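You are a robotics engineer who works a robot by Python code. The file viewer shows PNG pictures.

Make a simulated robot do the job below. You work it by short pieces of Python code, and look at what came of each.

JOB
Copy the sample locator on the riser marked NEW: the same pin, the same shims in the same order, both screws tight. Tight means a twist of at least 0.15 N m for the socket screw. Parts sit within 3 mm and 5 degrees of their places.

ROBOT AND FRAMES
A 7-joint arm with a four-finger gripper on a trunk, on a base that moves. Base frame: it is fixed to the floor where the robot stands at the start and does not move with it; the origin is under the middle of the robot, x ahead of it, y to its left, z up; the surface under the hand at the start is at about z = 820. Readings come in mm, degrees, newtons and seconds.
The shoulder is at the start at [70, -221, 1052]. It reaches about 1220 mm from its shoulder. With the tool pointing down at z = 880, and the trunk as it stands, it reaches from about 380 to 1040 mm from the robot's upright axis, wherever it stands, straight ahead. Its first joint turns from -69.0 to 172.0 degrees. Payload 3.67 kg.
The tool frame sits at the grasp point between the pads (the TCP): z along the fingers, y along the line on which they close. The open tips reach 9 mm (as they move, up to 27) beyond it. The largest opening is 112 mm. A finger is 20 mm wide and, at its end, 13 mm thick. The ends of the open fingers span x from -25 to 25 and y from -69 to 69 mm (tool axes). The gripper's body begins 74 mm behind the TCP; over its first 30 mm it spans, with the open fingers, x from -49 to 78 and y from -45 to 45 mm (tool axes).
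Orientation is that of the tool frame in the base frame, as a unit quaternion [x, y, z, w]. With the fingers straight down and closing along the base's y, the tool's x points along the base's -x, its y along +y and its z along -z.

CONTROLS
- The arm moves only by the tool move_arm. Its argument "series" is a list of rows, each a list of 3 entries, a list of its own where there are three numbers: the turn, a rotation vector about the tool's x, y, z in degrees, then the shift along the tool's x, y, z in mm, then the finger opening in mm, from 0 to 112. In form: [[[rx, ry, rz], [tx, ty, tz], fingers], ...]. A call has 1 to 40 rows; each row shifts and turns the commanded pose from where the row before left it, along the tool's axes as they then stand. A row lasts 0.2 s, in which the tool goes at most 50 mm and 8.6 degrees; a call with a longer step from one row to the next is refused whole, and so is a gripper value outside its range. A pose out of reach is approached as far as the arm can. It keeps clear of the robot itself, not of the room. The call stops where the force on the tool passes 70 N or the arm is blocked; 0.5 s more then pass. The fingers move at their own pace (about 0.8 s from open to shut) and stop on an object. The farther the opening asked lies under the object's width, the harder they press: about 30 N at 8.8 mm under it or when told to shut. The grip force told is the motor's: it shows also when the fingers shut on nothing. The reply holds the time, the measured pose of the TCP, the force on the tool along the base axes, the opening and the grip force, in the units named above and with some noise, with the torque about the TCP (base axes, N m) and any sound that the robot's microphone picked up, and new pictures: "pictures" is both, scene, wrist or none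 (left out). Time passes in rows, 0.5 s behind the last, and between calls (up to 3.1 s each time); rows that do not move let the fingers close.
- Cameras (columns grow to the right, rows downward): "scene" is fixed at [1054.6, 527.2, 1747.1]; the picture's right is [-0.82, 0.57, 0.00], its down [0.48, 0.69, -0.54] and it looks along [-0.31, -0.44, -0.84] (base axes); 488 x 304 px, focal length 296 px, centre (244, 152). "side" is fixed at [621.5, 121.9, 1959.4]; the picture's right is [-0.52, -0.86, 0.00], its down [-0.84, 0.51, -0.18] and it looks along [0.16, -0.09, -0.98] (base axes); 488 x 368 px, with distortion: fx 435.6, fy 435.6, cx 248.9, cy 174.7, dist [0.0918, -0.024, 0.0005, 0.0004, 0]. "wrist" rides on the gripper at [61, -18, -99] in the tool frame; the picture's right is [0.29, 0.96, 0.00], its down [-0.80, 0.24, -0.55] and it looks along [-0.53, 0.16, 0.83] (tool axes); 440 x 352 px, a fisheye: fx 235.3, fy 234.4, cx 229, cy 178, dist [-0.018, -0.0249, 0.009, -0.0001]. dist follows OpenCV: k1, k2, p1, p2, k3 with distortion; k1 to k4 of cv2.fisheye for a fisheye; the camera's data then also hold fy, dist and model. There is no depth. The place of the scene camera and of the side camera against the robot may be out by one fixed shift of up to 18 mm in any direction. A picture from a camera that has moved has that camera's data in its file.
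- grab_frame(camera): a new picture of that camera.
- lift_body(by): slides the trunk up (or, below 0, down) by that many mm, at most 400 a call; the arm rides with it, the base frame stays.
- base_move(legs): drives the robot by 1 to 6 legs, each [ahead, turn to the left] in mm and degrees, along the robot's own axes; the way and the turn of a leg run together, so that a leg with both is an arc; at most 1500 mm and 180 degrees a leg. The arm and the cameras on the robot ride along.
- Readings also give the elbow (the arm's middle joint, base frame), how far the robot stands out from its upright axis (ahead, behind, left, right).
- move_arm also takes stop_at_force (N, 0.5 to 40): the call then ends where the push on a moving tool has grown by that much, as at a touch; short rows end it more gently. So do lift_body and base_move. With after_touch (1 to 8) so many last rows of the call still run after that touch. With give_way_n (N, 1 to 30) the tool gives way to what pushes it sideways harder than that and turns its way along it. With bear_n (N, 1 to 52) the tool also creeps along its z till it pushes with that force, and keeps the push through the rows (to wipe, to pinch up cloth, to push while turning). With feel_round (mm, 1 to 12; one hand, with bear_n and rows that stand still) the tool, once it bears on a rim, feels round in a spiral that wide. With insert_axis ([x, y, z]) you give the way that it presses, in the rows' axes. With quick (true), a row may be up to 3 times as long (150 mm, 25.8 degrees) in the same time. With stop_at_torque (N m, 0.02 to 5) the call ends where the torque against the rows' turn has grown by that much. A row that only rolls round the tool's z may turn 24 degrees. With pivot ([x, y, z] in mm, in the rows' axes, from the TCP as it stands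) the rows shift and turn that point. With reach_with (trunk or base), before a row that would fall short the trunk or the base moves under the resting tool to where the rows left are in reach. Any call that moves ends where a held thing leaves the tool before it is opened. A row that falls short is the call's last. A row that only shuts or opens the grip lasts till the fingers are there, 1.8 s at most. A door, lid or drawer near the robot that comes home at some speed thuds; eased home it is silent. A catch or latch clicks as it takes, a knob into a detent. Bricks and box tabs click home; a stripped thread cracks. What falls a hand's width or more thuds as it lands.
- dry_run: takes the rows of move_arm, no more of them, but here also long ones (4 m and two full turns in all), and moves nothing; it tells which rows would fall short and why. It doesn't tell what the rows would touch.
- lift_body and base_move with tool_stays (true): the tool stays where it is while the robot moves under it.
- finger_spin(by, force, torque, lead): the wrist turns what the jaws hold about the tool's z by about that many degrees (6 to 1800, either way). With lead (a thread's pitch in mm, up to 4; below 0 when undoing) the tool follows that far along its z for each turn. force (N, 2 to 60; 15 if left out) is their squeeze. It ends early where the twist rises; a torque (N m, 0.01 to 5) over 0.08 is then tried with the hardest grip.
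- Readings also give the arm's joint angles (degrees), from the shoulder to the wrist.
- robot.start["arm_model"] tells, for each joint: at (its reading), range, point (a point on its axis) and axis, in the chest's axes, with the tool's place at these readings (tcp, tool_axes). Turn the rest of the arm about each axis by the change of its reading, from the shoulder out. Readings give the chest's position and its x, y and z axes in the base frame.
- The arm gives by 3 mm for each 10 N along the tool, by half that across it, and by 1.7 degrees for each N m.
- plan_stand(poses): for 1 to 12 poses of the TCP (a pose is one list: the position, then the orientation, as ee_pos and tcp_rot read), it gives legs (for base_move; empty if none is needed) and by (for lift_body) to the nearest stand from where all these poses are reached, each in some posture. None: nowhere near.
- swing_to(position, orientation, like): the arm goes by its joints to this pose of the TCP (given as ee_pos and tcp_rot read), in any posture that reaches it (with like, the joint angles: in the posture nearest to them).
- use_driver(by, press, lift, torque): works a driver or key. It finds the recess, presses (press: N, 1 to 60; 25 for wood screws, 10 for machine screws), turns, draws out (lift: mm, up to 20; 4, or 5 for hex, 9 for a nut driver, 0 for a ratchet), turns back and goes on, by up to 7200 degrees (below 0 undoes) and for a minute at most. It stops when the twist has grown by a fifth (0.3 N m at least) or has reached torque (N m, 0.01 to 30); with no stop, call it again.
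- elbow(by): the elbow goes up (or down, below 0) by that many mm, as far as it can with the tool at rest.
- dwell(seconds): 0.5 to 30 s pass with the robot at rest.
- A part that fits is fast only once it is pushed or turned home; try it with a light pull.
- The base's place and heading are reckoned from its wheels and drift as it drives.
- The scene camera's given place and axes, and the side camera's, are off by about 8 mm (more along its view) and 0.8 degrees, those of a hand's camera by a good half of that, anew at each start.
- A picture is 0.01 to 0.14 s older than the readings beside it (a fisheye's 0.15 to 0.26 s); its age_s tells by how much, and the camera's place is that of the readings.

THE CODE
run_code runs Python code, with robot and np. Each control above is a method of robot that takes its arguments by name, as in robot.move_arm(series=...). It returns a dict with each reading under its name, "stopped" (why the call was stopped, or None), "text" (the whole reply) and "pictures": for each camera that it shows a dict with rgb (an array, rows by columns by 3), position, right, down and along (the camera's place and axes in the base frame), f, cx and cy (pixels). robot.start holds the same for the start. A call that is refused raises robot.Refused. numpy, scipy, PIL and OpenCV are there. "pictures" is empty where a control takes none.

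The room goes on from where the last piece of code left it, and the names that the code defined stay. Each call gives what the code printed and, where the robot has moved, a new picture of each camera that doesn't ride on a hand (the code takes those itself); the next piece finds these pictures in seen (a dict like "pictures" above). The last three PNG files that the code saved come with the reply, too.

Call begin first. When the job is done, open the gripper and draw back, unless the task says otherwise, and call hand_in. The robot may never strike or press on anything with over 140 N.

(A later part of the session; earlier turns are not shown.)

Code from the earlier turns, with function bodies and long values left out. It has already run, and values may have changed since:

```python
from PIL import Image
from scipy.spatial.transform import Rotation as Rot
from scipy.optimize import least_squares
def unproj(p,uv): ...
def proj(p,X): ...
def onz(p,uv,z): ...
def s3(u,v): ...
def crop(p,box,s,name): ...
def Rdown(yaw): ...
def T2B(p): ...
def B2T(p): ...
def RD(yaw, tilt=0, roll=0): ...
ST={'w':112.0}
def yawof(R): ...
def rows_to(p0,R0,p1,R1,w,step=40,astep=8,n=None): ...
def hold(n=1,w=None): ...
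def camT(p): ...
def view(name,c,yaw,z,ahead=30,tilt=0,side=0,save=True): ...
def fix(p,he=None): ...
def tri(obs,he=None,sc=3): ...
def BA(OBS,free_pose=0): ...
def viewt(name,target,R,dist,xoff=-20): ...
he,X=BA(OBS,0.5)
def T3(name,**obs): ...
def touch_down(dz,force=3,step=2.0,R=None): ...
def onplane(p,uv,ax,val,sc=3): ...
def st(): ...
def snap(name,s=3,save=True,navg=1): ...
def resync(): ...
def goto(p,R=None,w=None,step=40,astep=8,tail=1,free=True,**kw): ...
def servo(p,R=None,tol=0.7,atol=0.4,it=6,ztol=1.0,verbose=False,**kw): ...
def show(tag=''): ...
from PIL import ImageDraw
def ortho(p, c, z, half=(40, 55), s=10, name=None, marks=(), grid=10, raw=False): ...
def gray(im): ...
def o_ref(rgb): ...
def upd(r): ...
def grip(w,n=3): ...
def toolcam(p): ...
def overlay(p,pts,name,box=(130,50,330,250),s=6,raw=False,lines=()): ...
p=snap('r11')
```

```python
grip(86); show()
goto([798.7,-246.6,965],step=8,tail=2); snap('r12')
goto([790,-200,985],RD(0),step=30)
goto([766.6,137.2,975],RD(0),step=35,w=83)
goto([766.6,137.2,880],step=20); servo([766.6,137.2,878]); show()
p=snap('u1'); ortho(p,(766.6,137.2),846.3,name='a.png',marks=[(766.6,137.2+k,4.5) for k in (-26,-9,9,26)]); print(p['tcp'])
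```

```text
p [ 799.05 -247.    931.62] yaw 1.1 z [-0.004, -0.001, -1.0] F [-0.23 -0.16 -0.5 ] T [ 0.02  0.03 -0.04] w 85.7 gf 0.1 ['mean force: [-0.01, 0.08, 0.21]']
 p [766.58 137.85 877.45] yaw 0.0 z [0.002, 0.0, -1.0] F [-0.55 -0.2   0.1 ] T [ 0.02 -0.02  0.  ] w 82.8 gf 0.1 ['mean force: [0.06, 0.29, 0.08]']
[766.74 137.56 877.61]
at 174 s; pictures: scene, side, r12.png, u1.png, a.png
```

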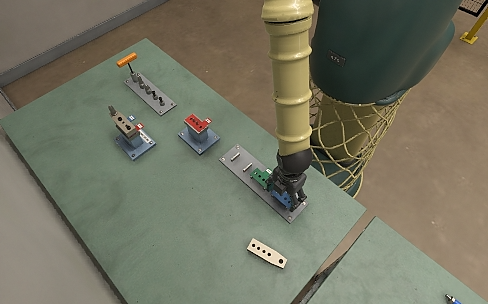

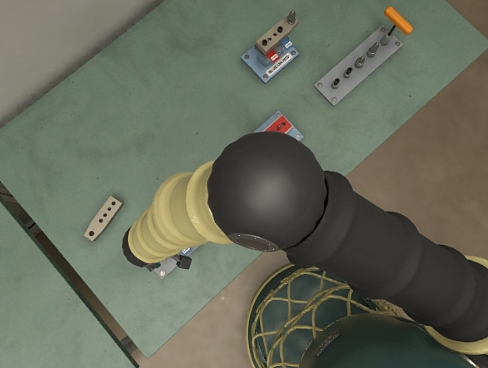

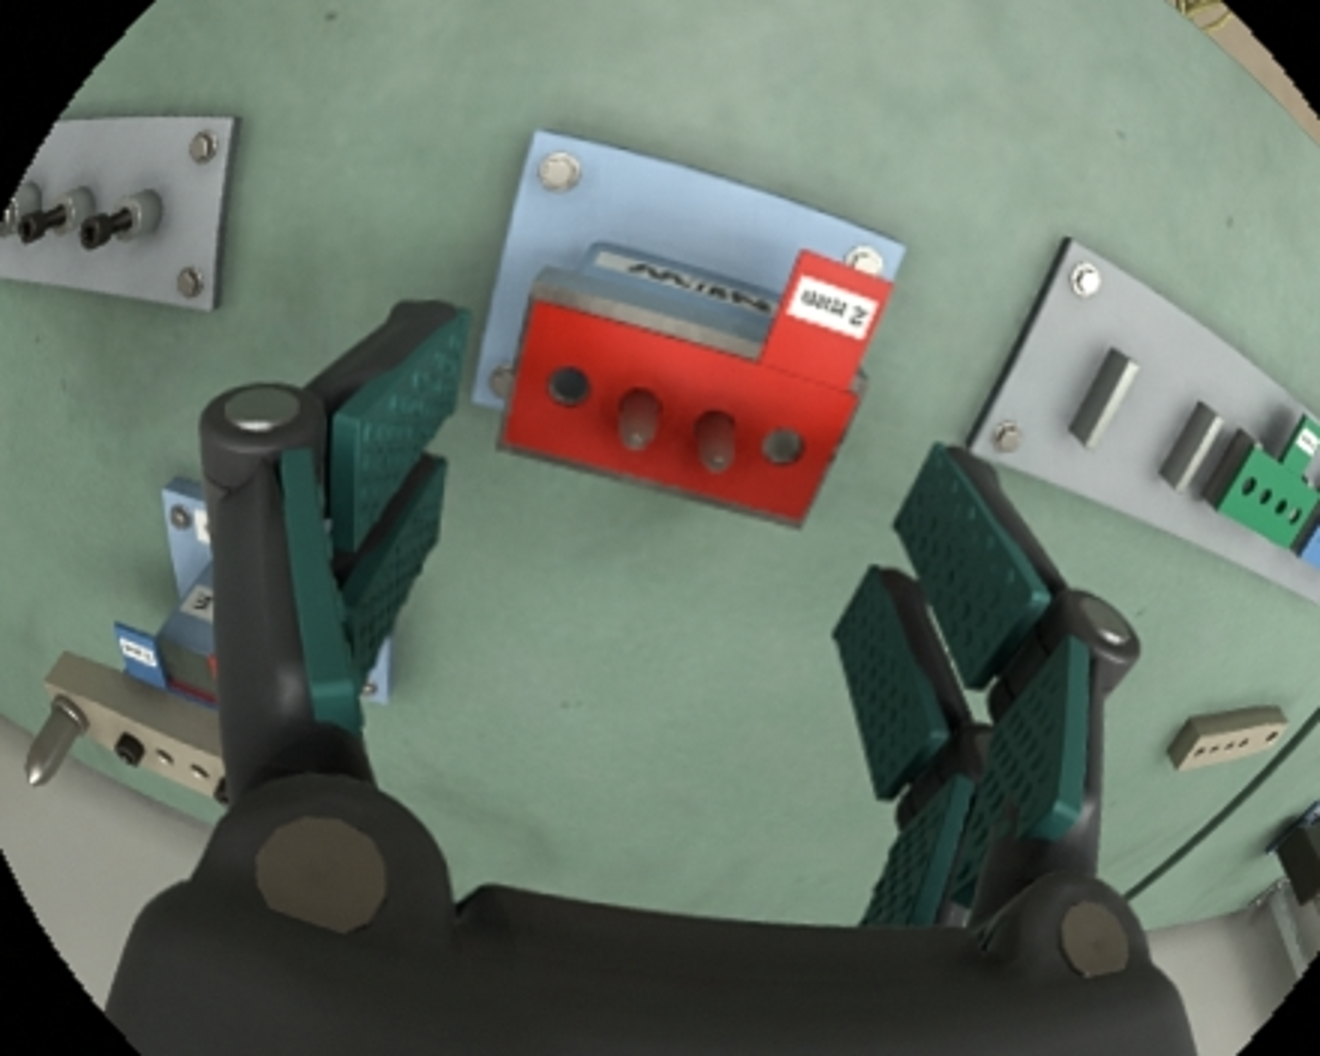

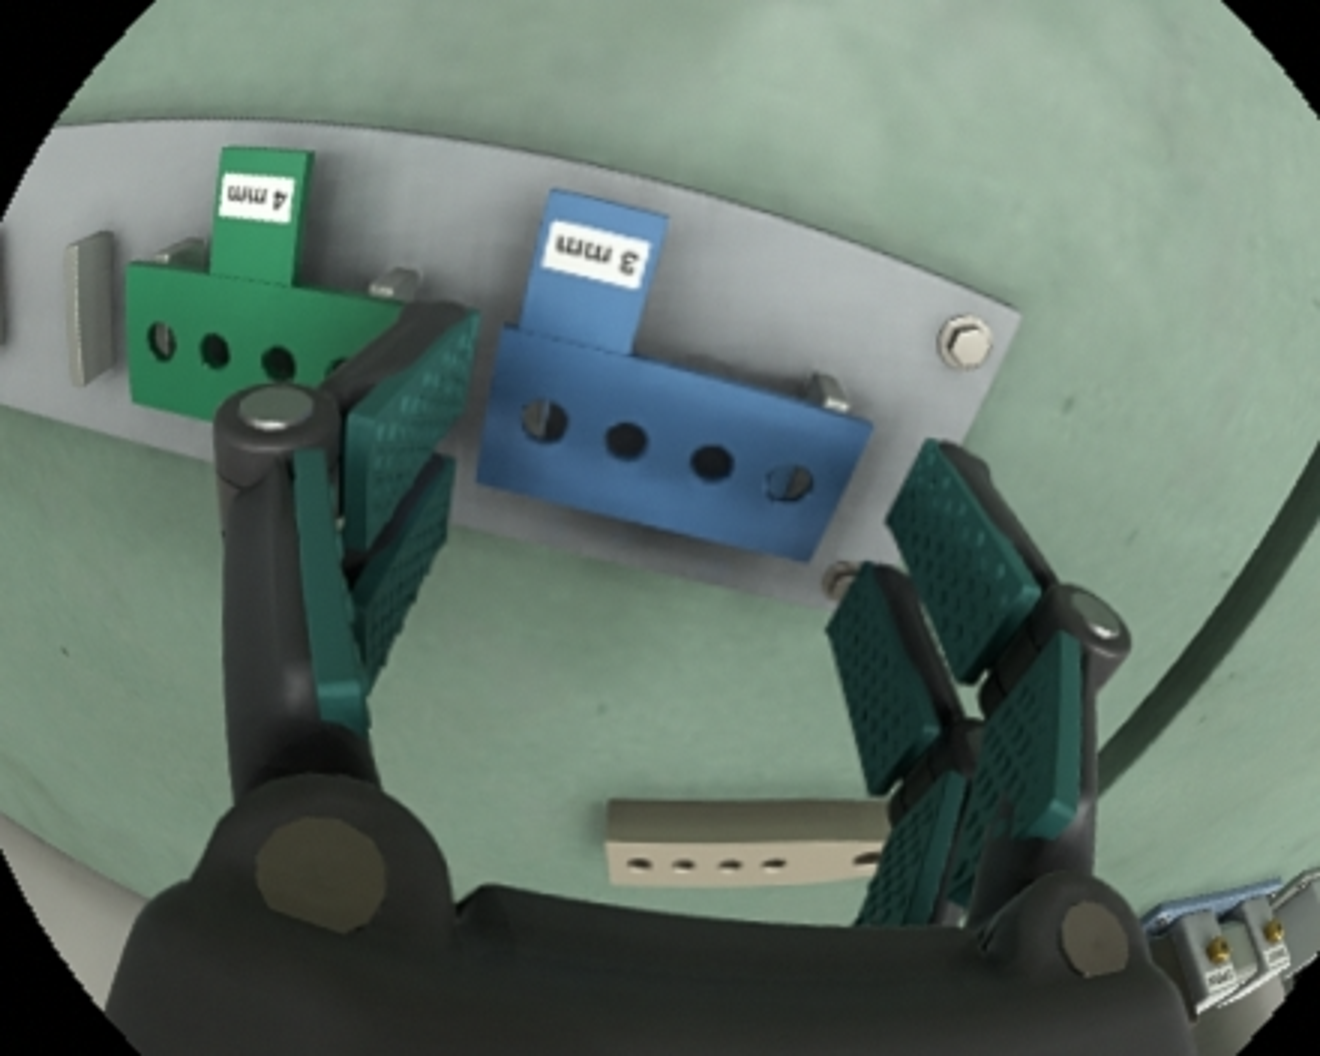

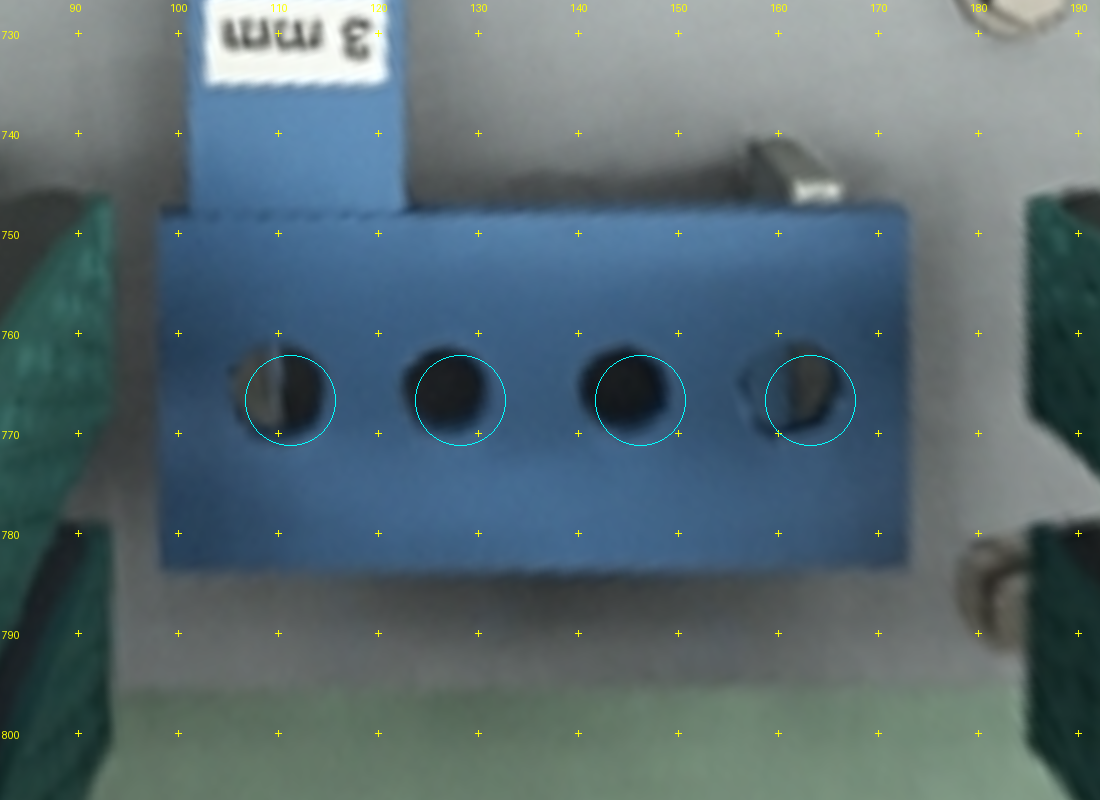

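```python
servo([766.3,136.0,872],RD(0.3)); show()
goto([766.3,136.0,862.3],step=3,stop_at_force=3,tail=2); show()
grip(72); show()
goto([766.3,136.0,890],step=6,tail=2); show(); p=snap('u2')
ortho(toolcam(p),(0,0),17,name='a.png',raw=True,marks=[(0,k,4.5) for k in (-26,-9,9,26)],half=(50,55));
```

```text
p [766.53 136.21 872.98] yaw 0.5 z [0.002, -0.001, -1.0] F [-0.53 -0.11 -0.6 ] T [-0.01 -0.01  0.02] w 82.8 gf 0.0 ['mean force: [0.21, -0.22, 0.03]']
 p [765.77 136.08 862.96] yaw 0.5 z [0.002, -0.001, -1.0] F [-0.38  0.17 -0.6 ] T [-0.01 -0.02 -0.01] w 82.8 gf 0.0 ['mean force: [-0.33, 0.25, -0.26]']
 p [766.12 135.75 862.85] yaw 0.5 z [0.002, 0.0, -1.0] F [0.66 0.28 0.4 ] T [-0.   -0.01  0.01] w 76.0 gf 11.3 ['mean force: [-0.05, -0.11, 0.81]']
 p [766.38 135.49 889.95] yaw 0.4 z [0.002, -0.001, -1.0] F [ 0.42 -0.48 -0.4 ] T [0.01 0.01 0.01] w 76.0 gf 10.7 ['mean force: [0.04, 0.08, -0.04]']
at 179 s; pictures: scene, side, u2.png, a.png
```

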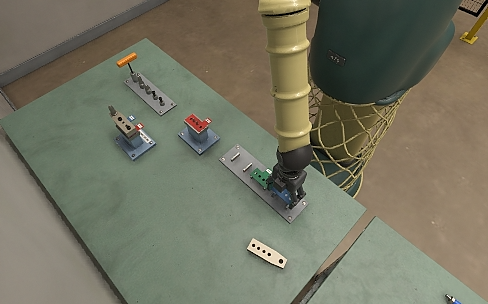

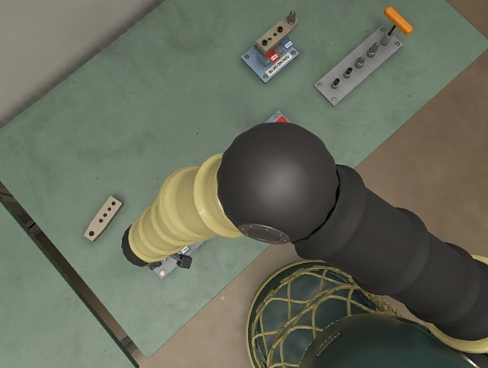

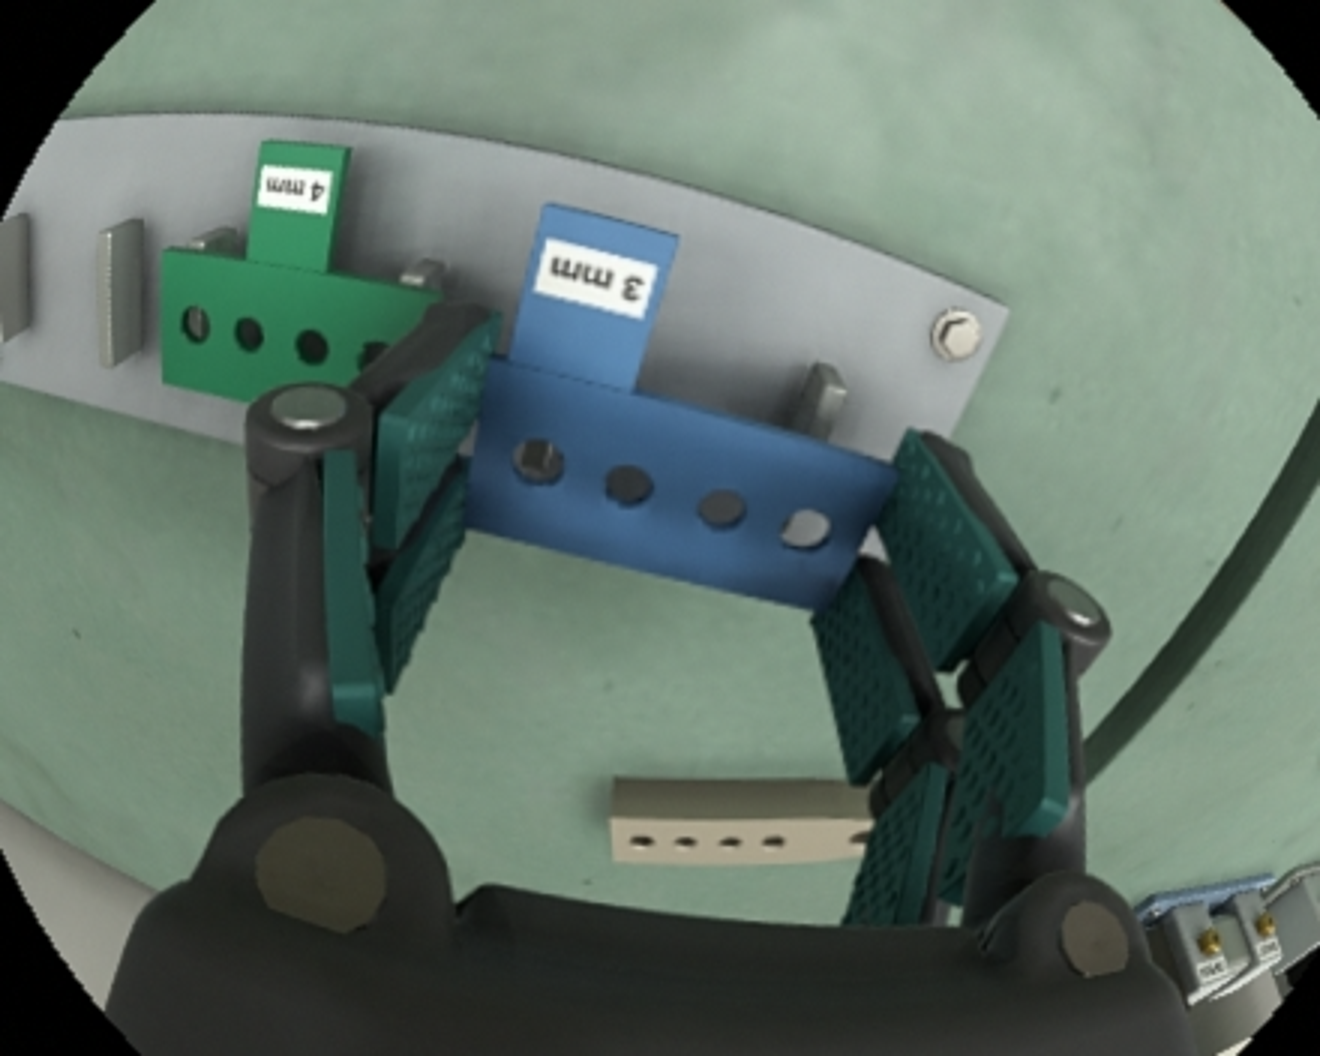

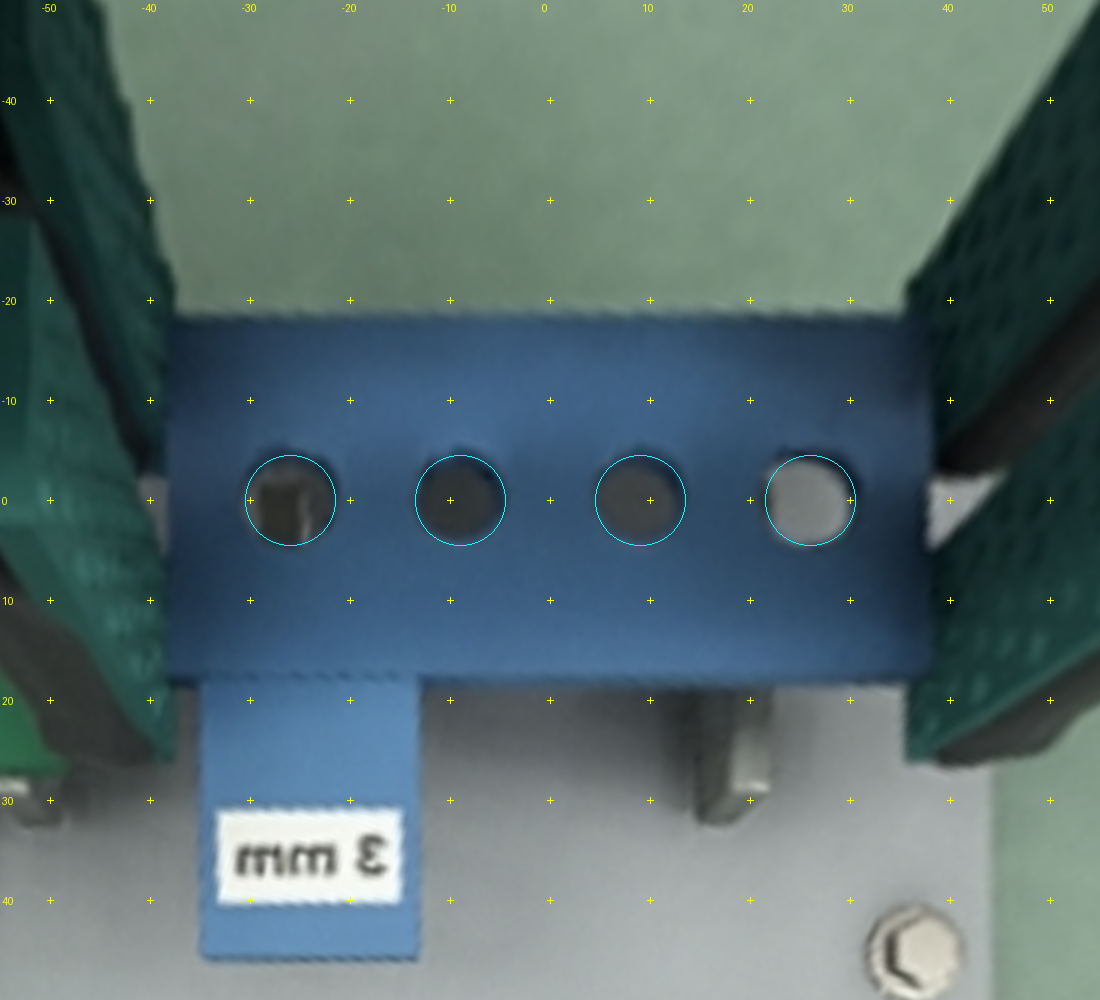

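```python
goto([766.3,136,975],step=25)
goto([797.6,-246.8,975],RD(0.6),step=30)
goto([797.6,-246.8,956],step=8,stop_at_force=3); servo([797.6,-246.8,956]); show()
goto([797.6,-246.8,946],step=1.5,stop_at_force=2.5); show()
p=snap('u3'); overlay(p,[X[k] for k in ('A','B','P1','P2','a','b')],'a.png')
```

```text
p [ 796.92 -246.77  955.16] yaw 0.6 z [0.001, -0.003, -1.0] F [-0.59  1.23 -0.3 ] T [-0.02 -0.03  0.  ] w 76.0 gf 11.1 ['mean force: [0.47, -0.29, 0.04]']
 p [ 798.57 -247.86  945.89] yaw 0.6 z [0.0, -0.003, -1.0] F [ 0.07 -0.72 -0.6 ] T [ 0.02  0.03 -0.02] w 76.0 gf 11.3 []
at 189 s; pictures: scene, side, u3.png, a.png
```

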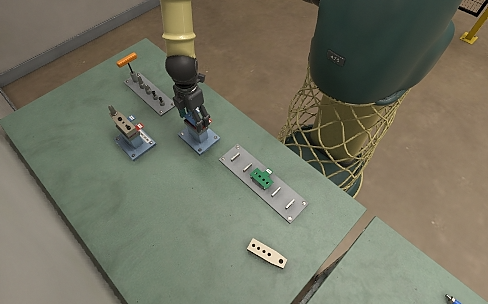

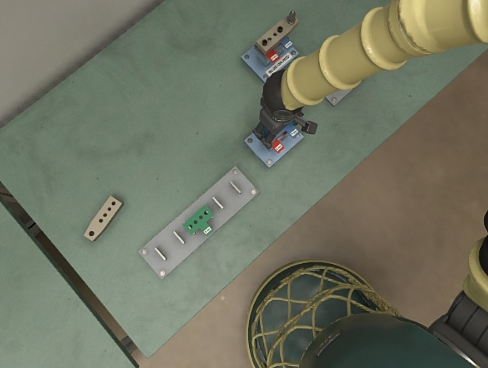

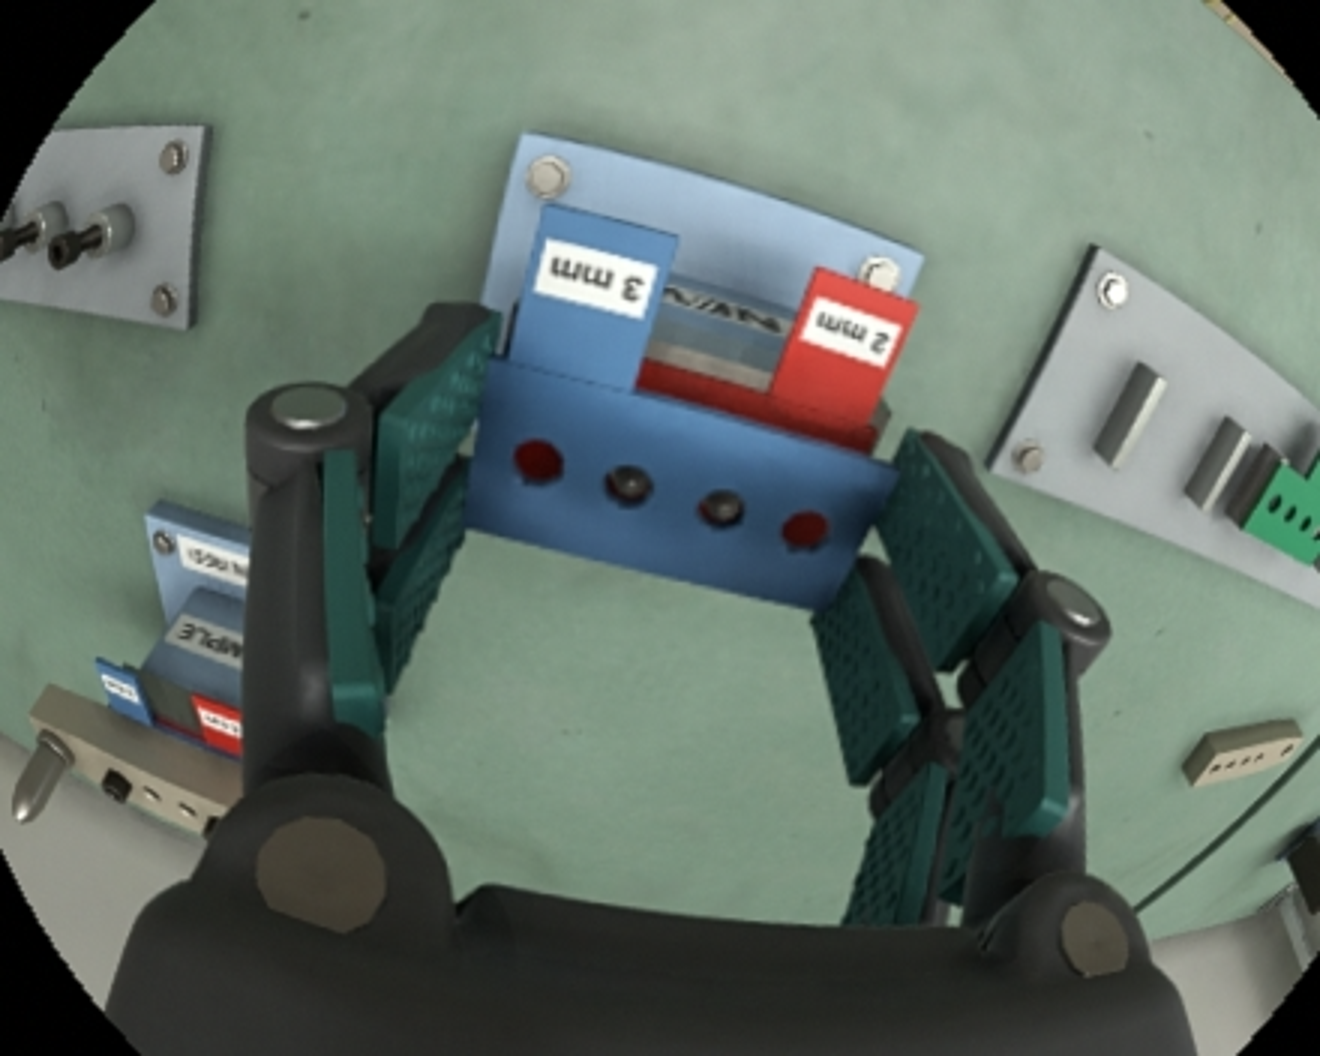

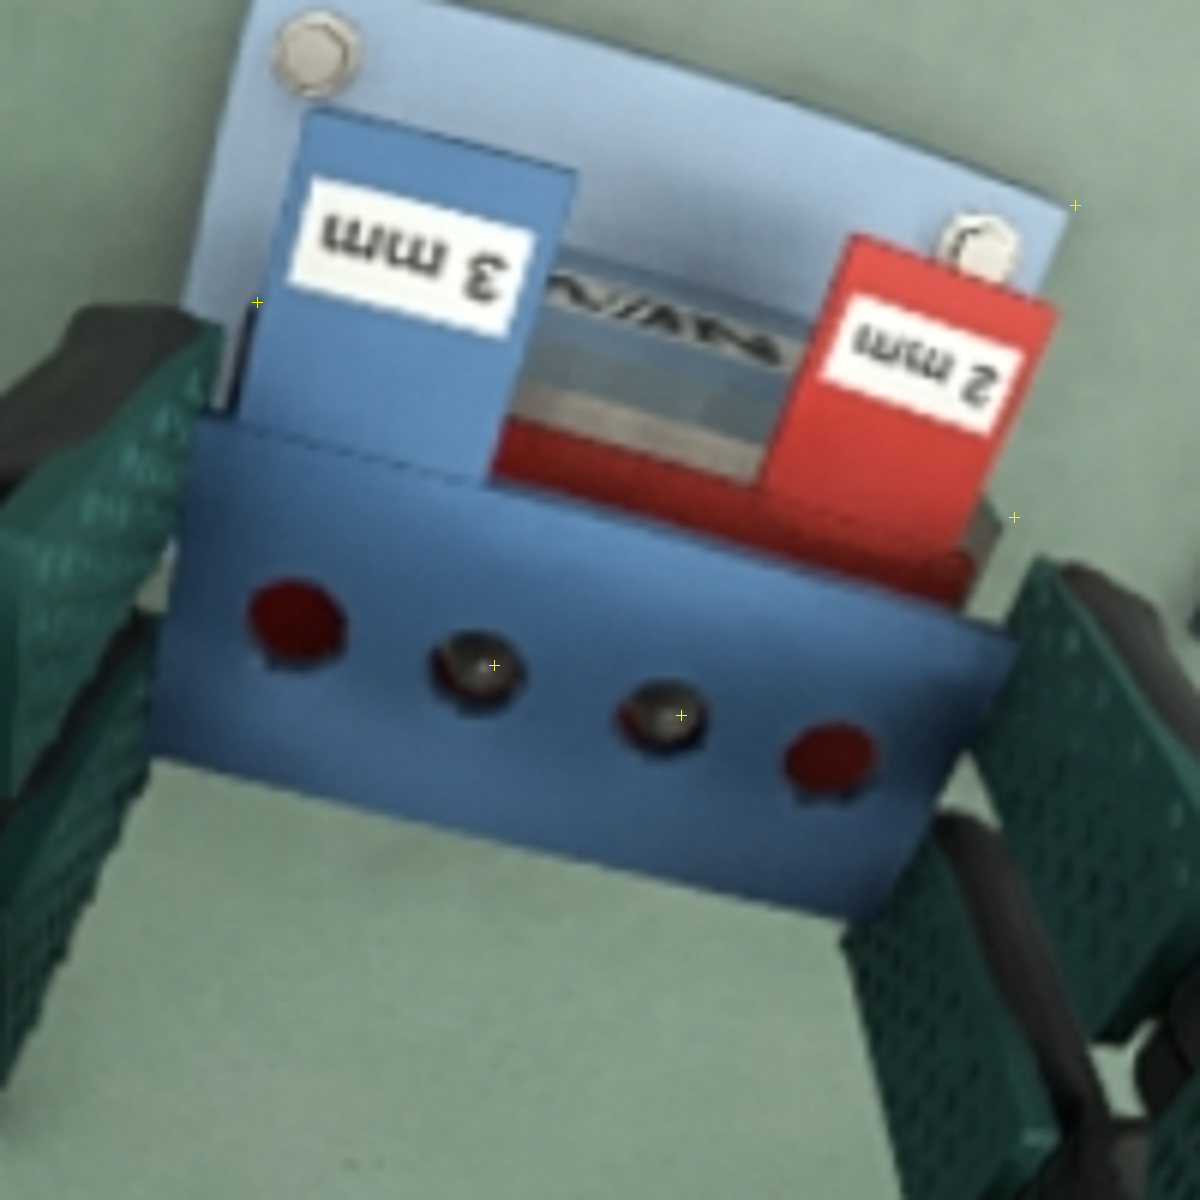

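```python
goto([797.6,-246.7,934],step=1.5,stop_at_force=4,free=False); show()
p=snap('u4')
```

```text
p [ 797.92 -246.42  934.2 ] yaw 0.5 z [-0.003, 0.002, -1.0] F [ 2.36 -1.56  0.9 ] T [ 0.   -0.05  0.  ] w 76.0 gf 11.1 []
at 191 s; pictures: scene, side, u4.png
```

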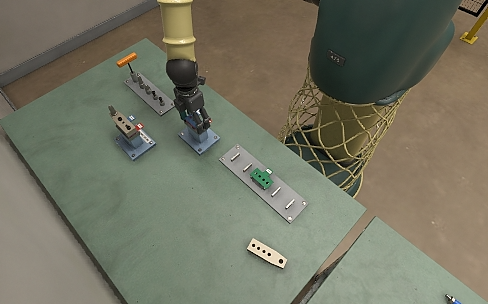

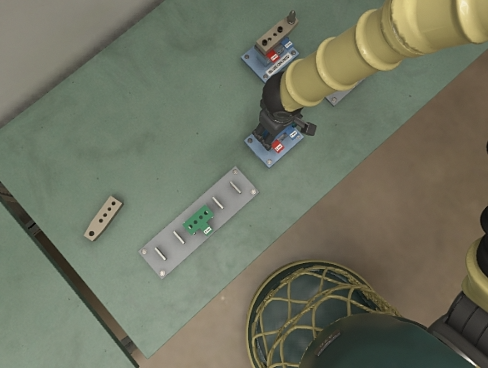

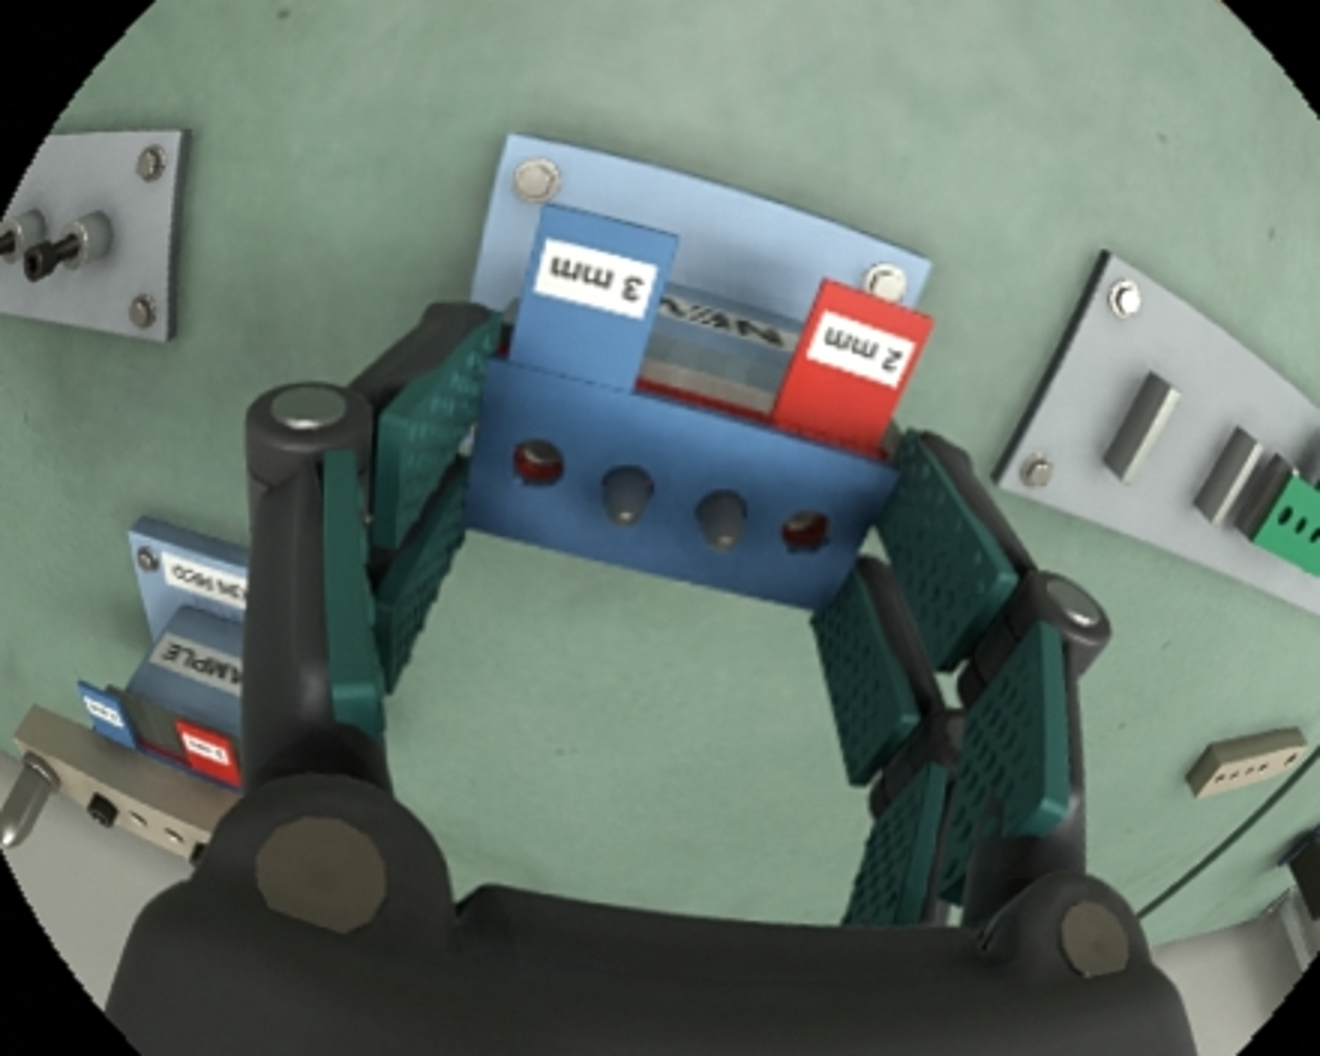

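```python
grip(86); show()
goto([797.6,-246.7,965],step=8,tail=2); snap('u5')
goto([800,-200,990],RD(0),step=30)
ax=np.array([-np.sin(np.radians(15.2)),np.cos(np.radians(15.2))]); bc=np.array([934.85,199.5]); g=bc+6*ax
goto([900,60,960],RD(60),step=35,w=56)
goto([g[0],g[1],930],RD(105.2),step=35)
goto([g[0],g[1],880],step=15); servo([g[0],g[1],880]); show(); print(ST['r']['joint angles'],[l for l in ST['r']['text'].split('\n') if 'allow' in l])
p=snap('b3'); ortho(toolcam(p),(-10,0),ST['p'][2]-839,name='a.png',raw=True,marks=[(6+k,0,4.5) for k in (-26,-9,9,26,-64)],half=(70,40),s=8);
```

```text
p [ 797.59 -246.38  934.49] yaw 0.6 z [-0.0, 0.009, -1.0] F [-0.71  0.03  0.2 ] T [ 0.    0.01 -0.02] w 85.8 gf 0.0 ['mean force: [0.53, -0.09, 0.34]']
 p [932.98 205.45 880.81] yaw 105.1 z [-0.001, 0.003, -1.0] F [-0.56 -0.3  -0.3 ] T [-0.    0.03  0.02] w 55.6 gf 0.0 []
[109.6, -3.6, 49.6, 84.1, -60.5, -53.8, -34.6] ["joints allow a turn about the tool's z of: [160.0, -140.0]"]
at 200 s; pictures: scene, side, u5.png, b3.png, a.png
```

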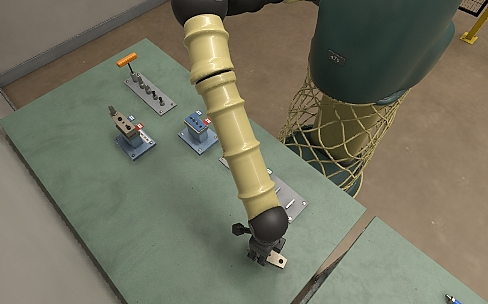

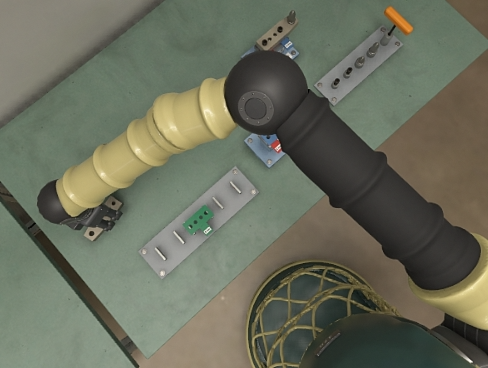

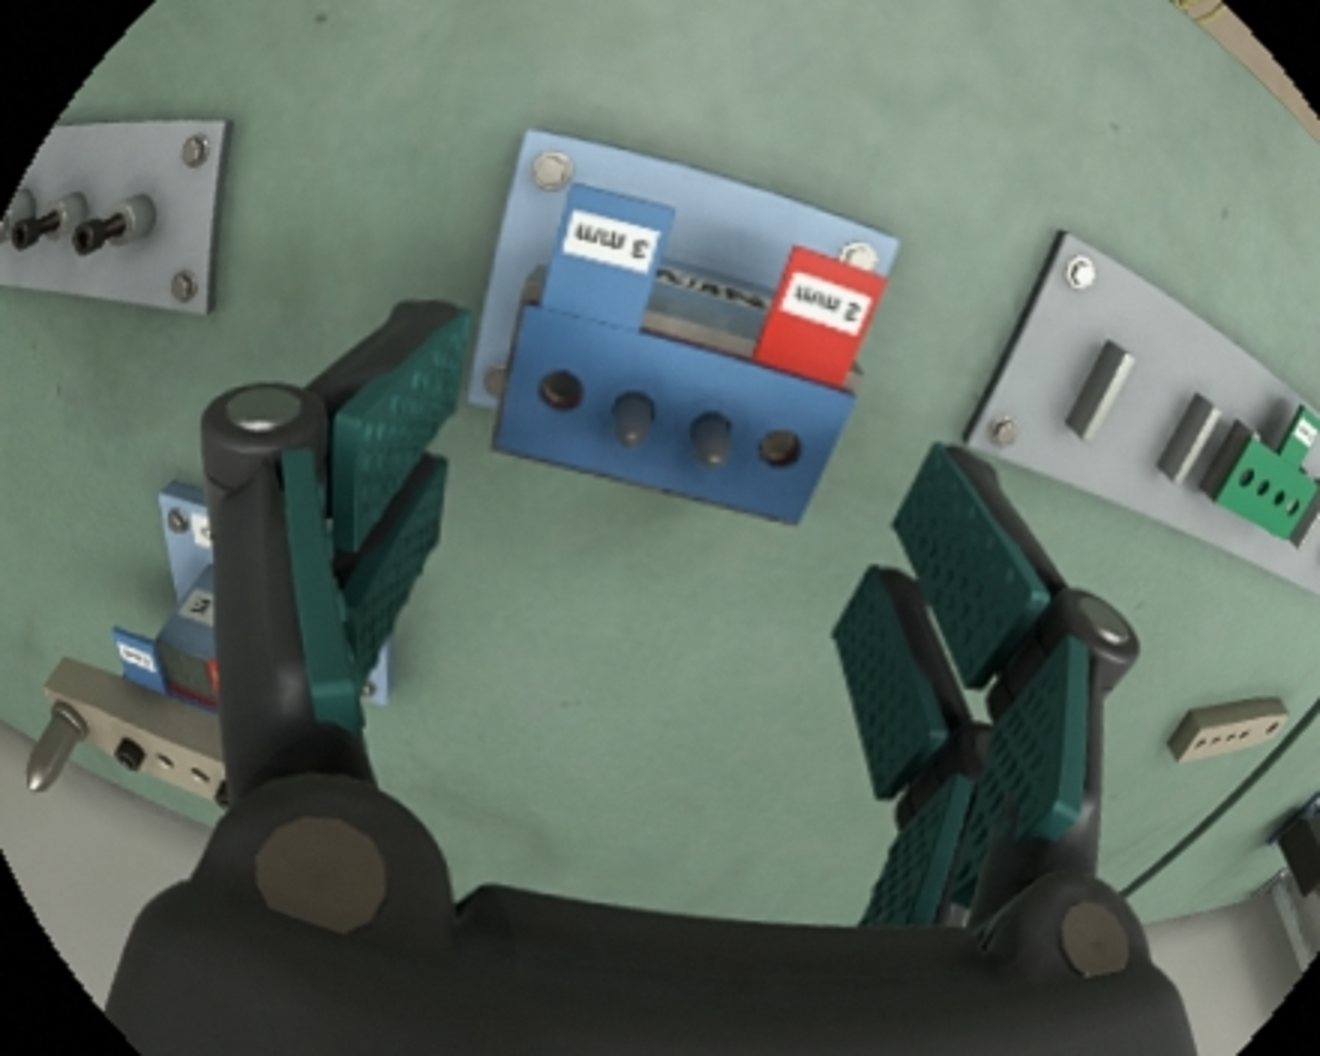

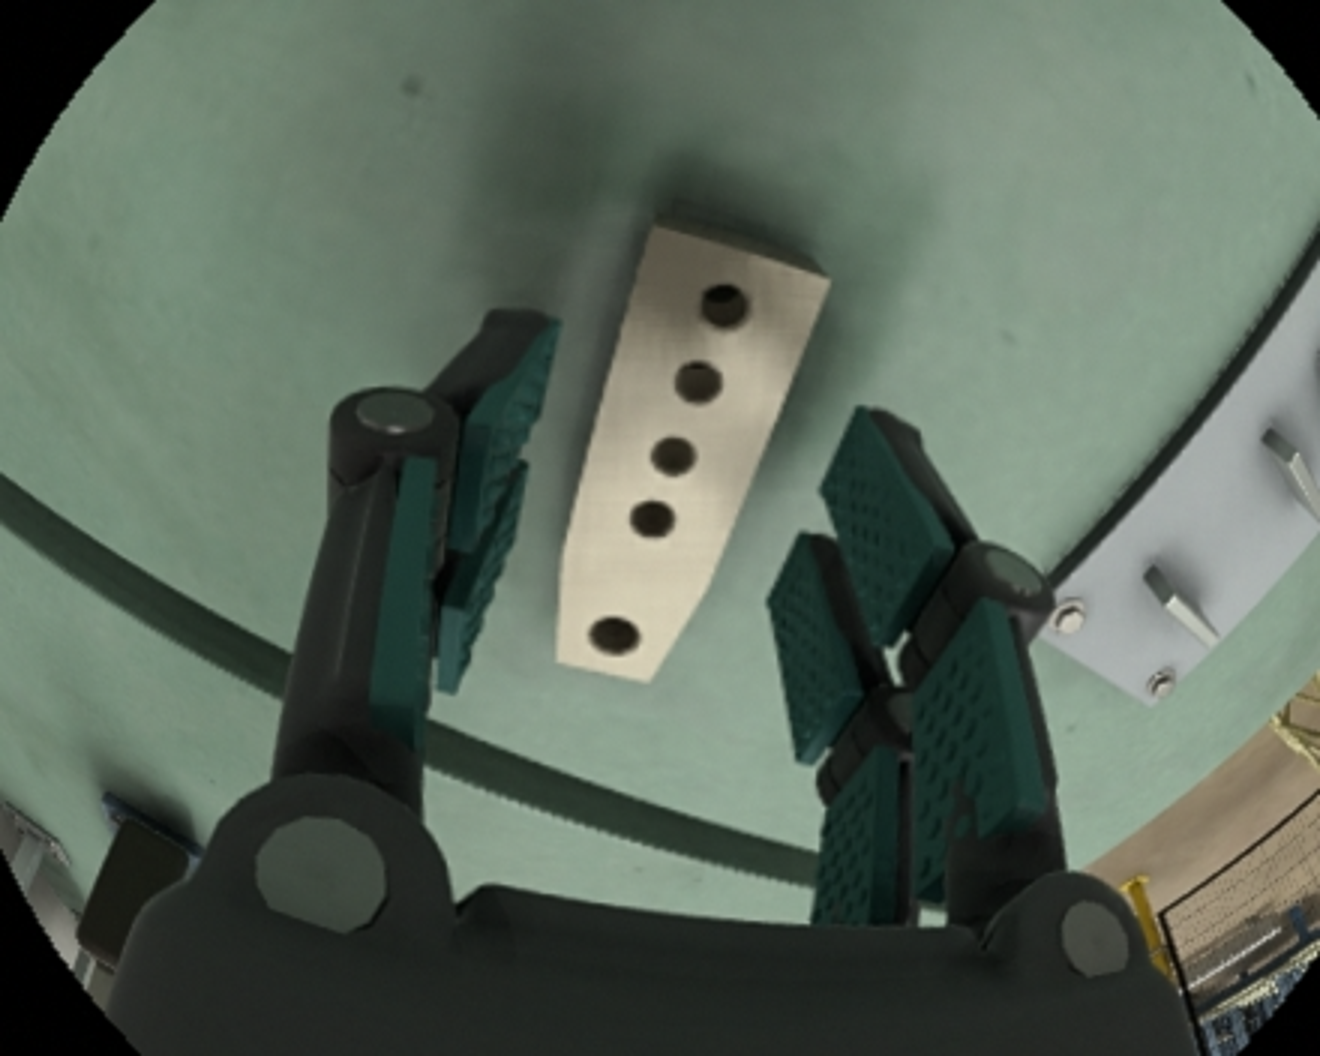

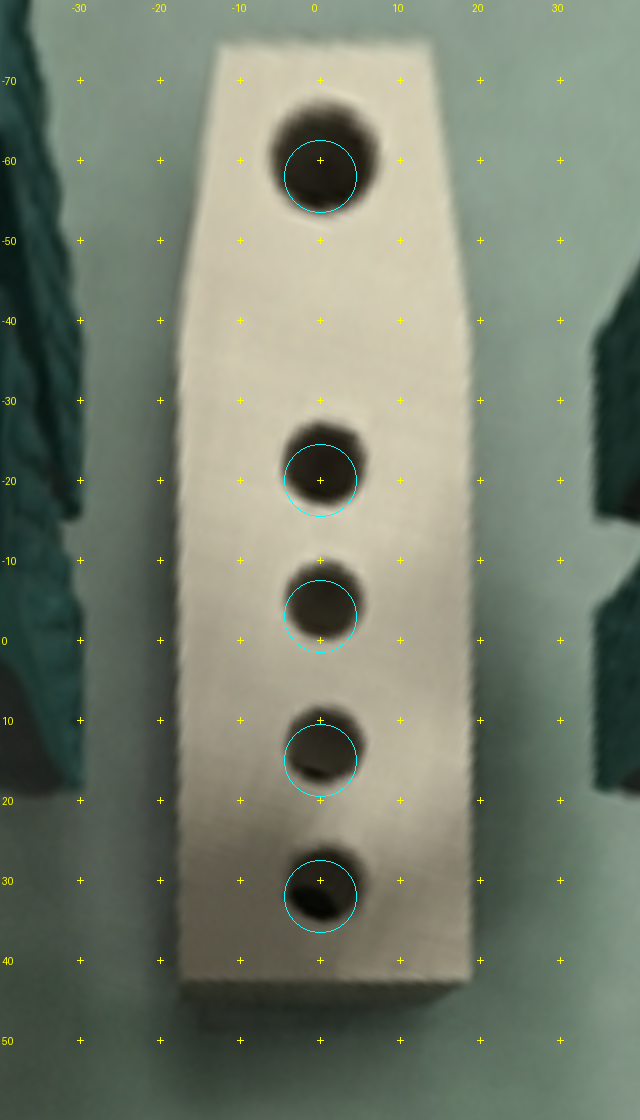

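```python
goto([g[0]-0.5,g[1],853],step=4,stop_at_force=3,tail=2); show()
grip(26,4); show()
goto([g[0]-0.5,g[1],890],step=6,tail=3); show(); p=snap('b4')
upd(robot.dwell(seconds=1.5)); show()
c=toolcam(p)
ortho(c,(-10,0),14,name='a.png',raw=True,marks=[(6+k,0,4.5) for k in (-26,-9,9,26,-64)],half=(70,40),s=8);
```

```text
p [933.48 205.09 853.73] yaw 105.2 z [-0.001, 0.002, -1.0] F [-0.22  0.45  0.1 ] T [ 0.03  0.03 -0.03] w 55.6 gf 0.1 ['mean force: [0.12, -0.02, -0.2]']
 p [933.61 204.97 853.66] yaw 105.2 z [-0.001, 0.002, -1.0] F [-0.5  -0.52  0.4 ] T [0.41 0.12 0.05] w 35.7 gf 29.8 ['mean force: [0.04, 0.04, 0.6]']
 p [933.97 206.06 889.79] yaw 105.1 z [0.0, 0.0, -1.0] F [ 0.36 -0.78 -5.  ] T [-0.09 -0.04  0.01] w 35.7 gf 29.9 ['mean force: [0.03, 0.33, -5.1]']
 p [933.87 205.95 889.94] yaw 105.1 z [0.001, 0.001, -1.0] F [ 0.44 -0.39 -6.  ] T [-0.05 -0.01 -0.02] w 35.7 gf 29.6 ['mean force: [-0.12, -0.09, -5.58]']
at 207 s; pictures: scene, side, b4.png, a.png
```

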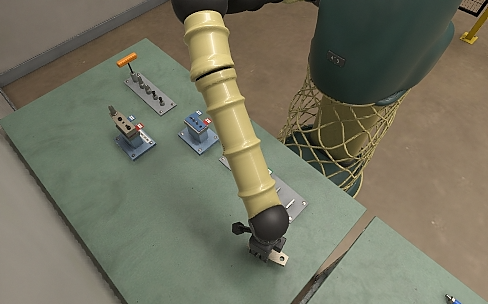

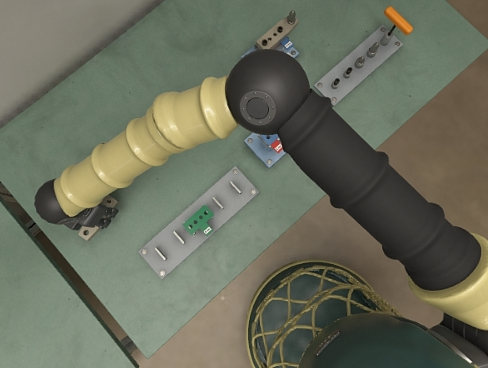

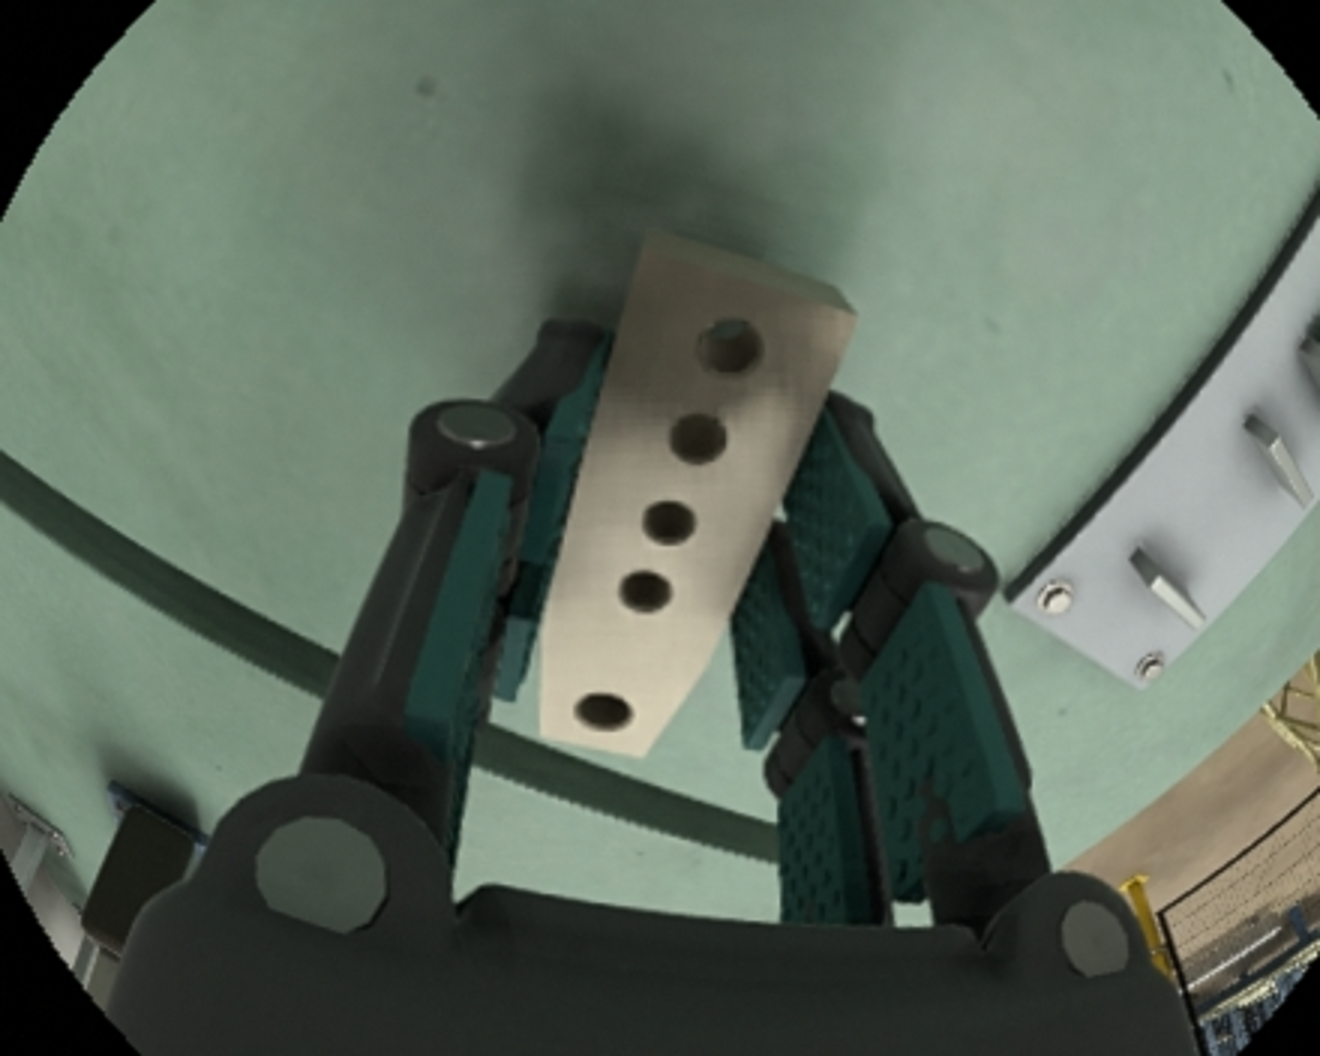

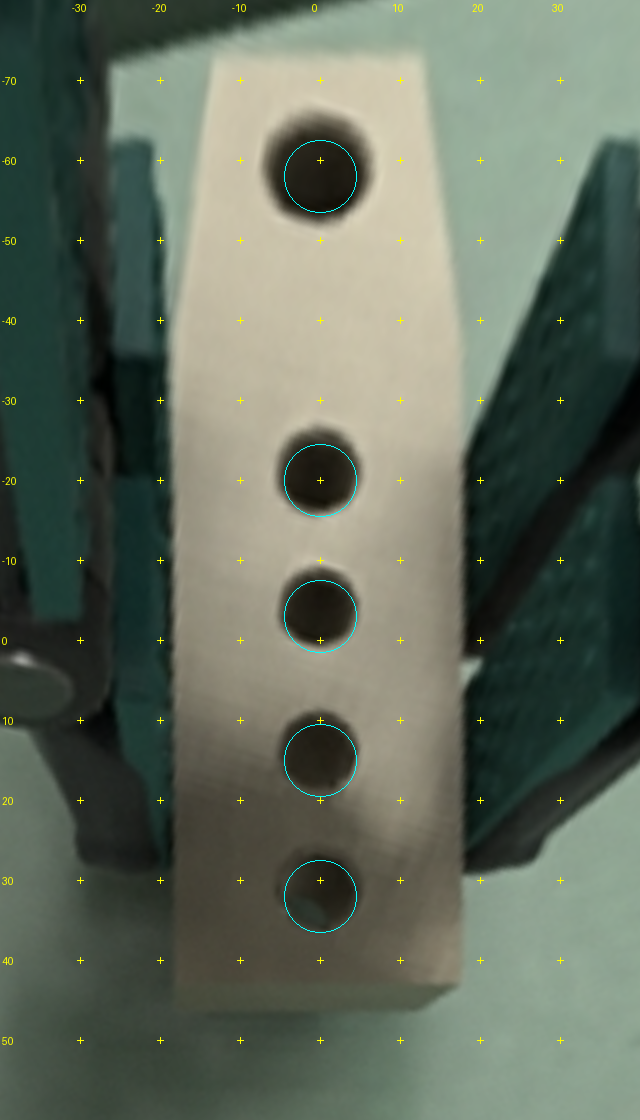

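```python
def pnp(c,model,uv,x0,sc=3):
    model=np.array(model,float); uv=(np.array(uv,float)+.5)/sc-.5
    f=lambda x:(proj(c,Rot.from_rotvec(x[3:],degrees=True).apply(model)+x[:3])-uv).ravel()
    s=least_squares(f,np.array(x0,float)); return s.x,np.sqrt(np.mean(s.fun**2))
print(pnp(c,[(26,0,0),(9,0,0),(-9,0,0),(-26,0,0),(-64,0,0),(38,18,0),(-78,13,0),(-78,-13,0)],[(730,346),(698,438),(669,523),(646,592),(603,711),(857,316),(643,757),(541,736)],[5,0,14,0,0,0]))
goto([g[0],g[1],990],step=20)
goto([880,20,1000],RD(10),step=25,astep=6)
goto([820,-160,1000],RD(-89.4),step=25,astep=6)
goto([798.05,-252.05,995],step=20); 
goto([798.05,-252.05,970],step=6,stop_at_force=3); servo([798.05,-252.05,970]); show(); print(ST['r']['joint angles'])
p=snap('b5'); overlay(p,[X[k] for k in ('A','B','C','D','P1','P2','a','b','c','d')],'a.png',box=(120,30,320,260),s=5)
```

```text
(array([ 4.89, -0.14, 14.47,  0.08, -0.2 , -0.04]), np.float64(0.30072777426824576))
 p [ 798.28 -252.24  970.36] yaw -89.4 z [0.004, 0.004, -1.0] F [ 0.44 -0.39 -5.3 ] T [0.07 0.01 0.  ] w 35.7 gf 30.0 ['mean force: [-0.16, -0.56, -5.69]']
[146.2, 5.8, -0.5, 125.7, -12.3, -20.5, 97.1]
at 220 s; pictures: scene, side, b5.png, a.png
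```

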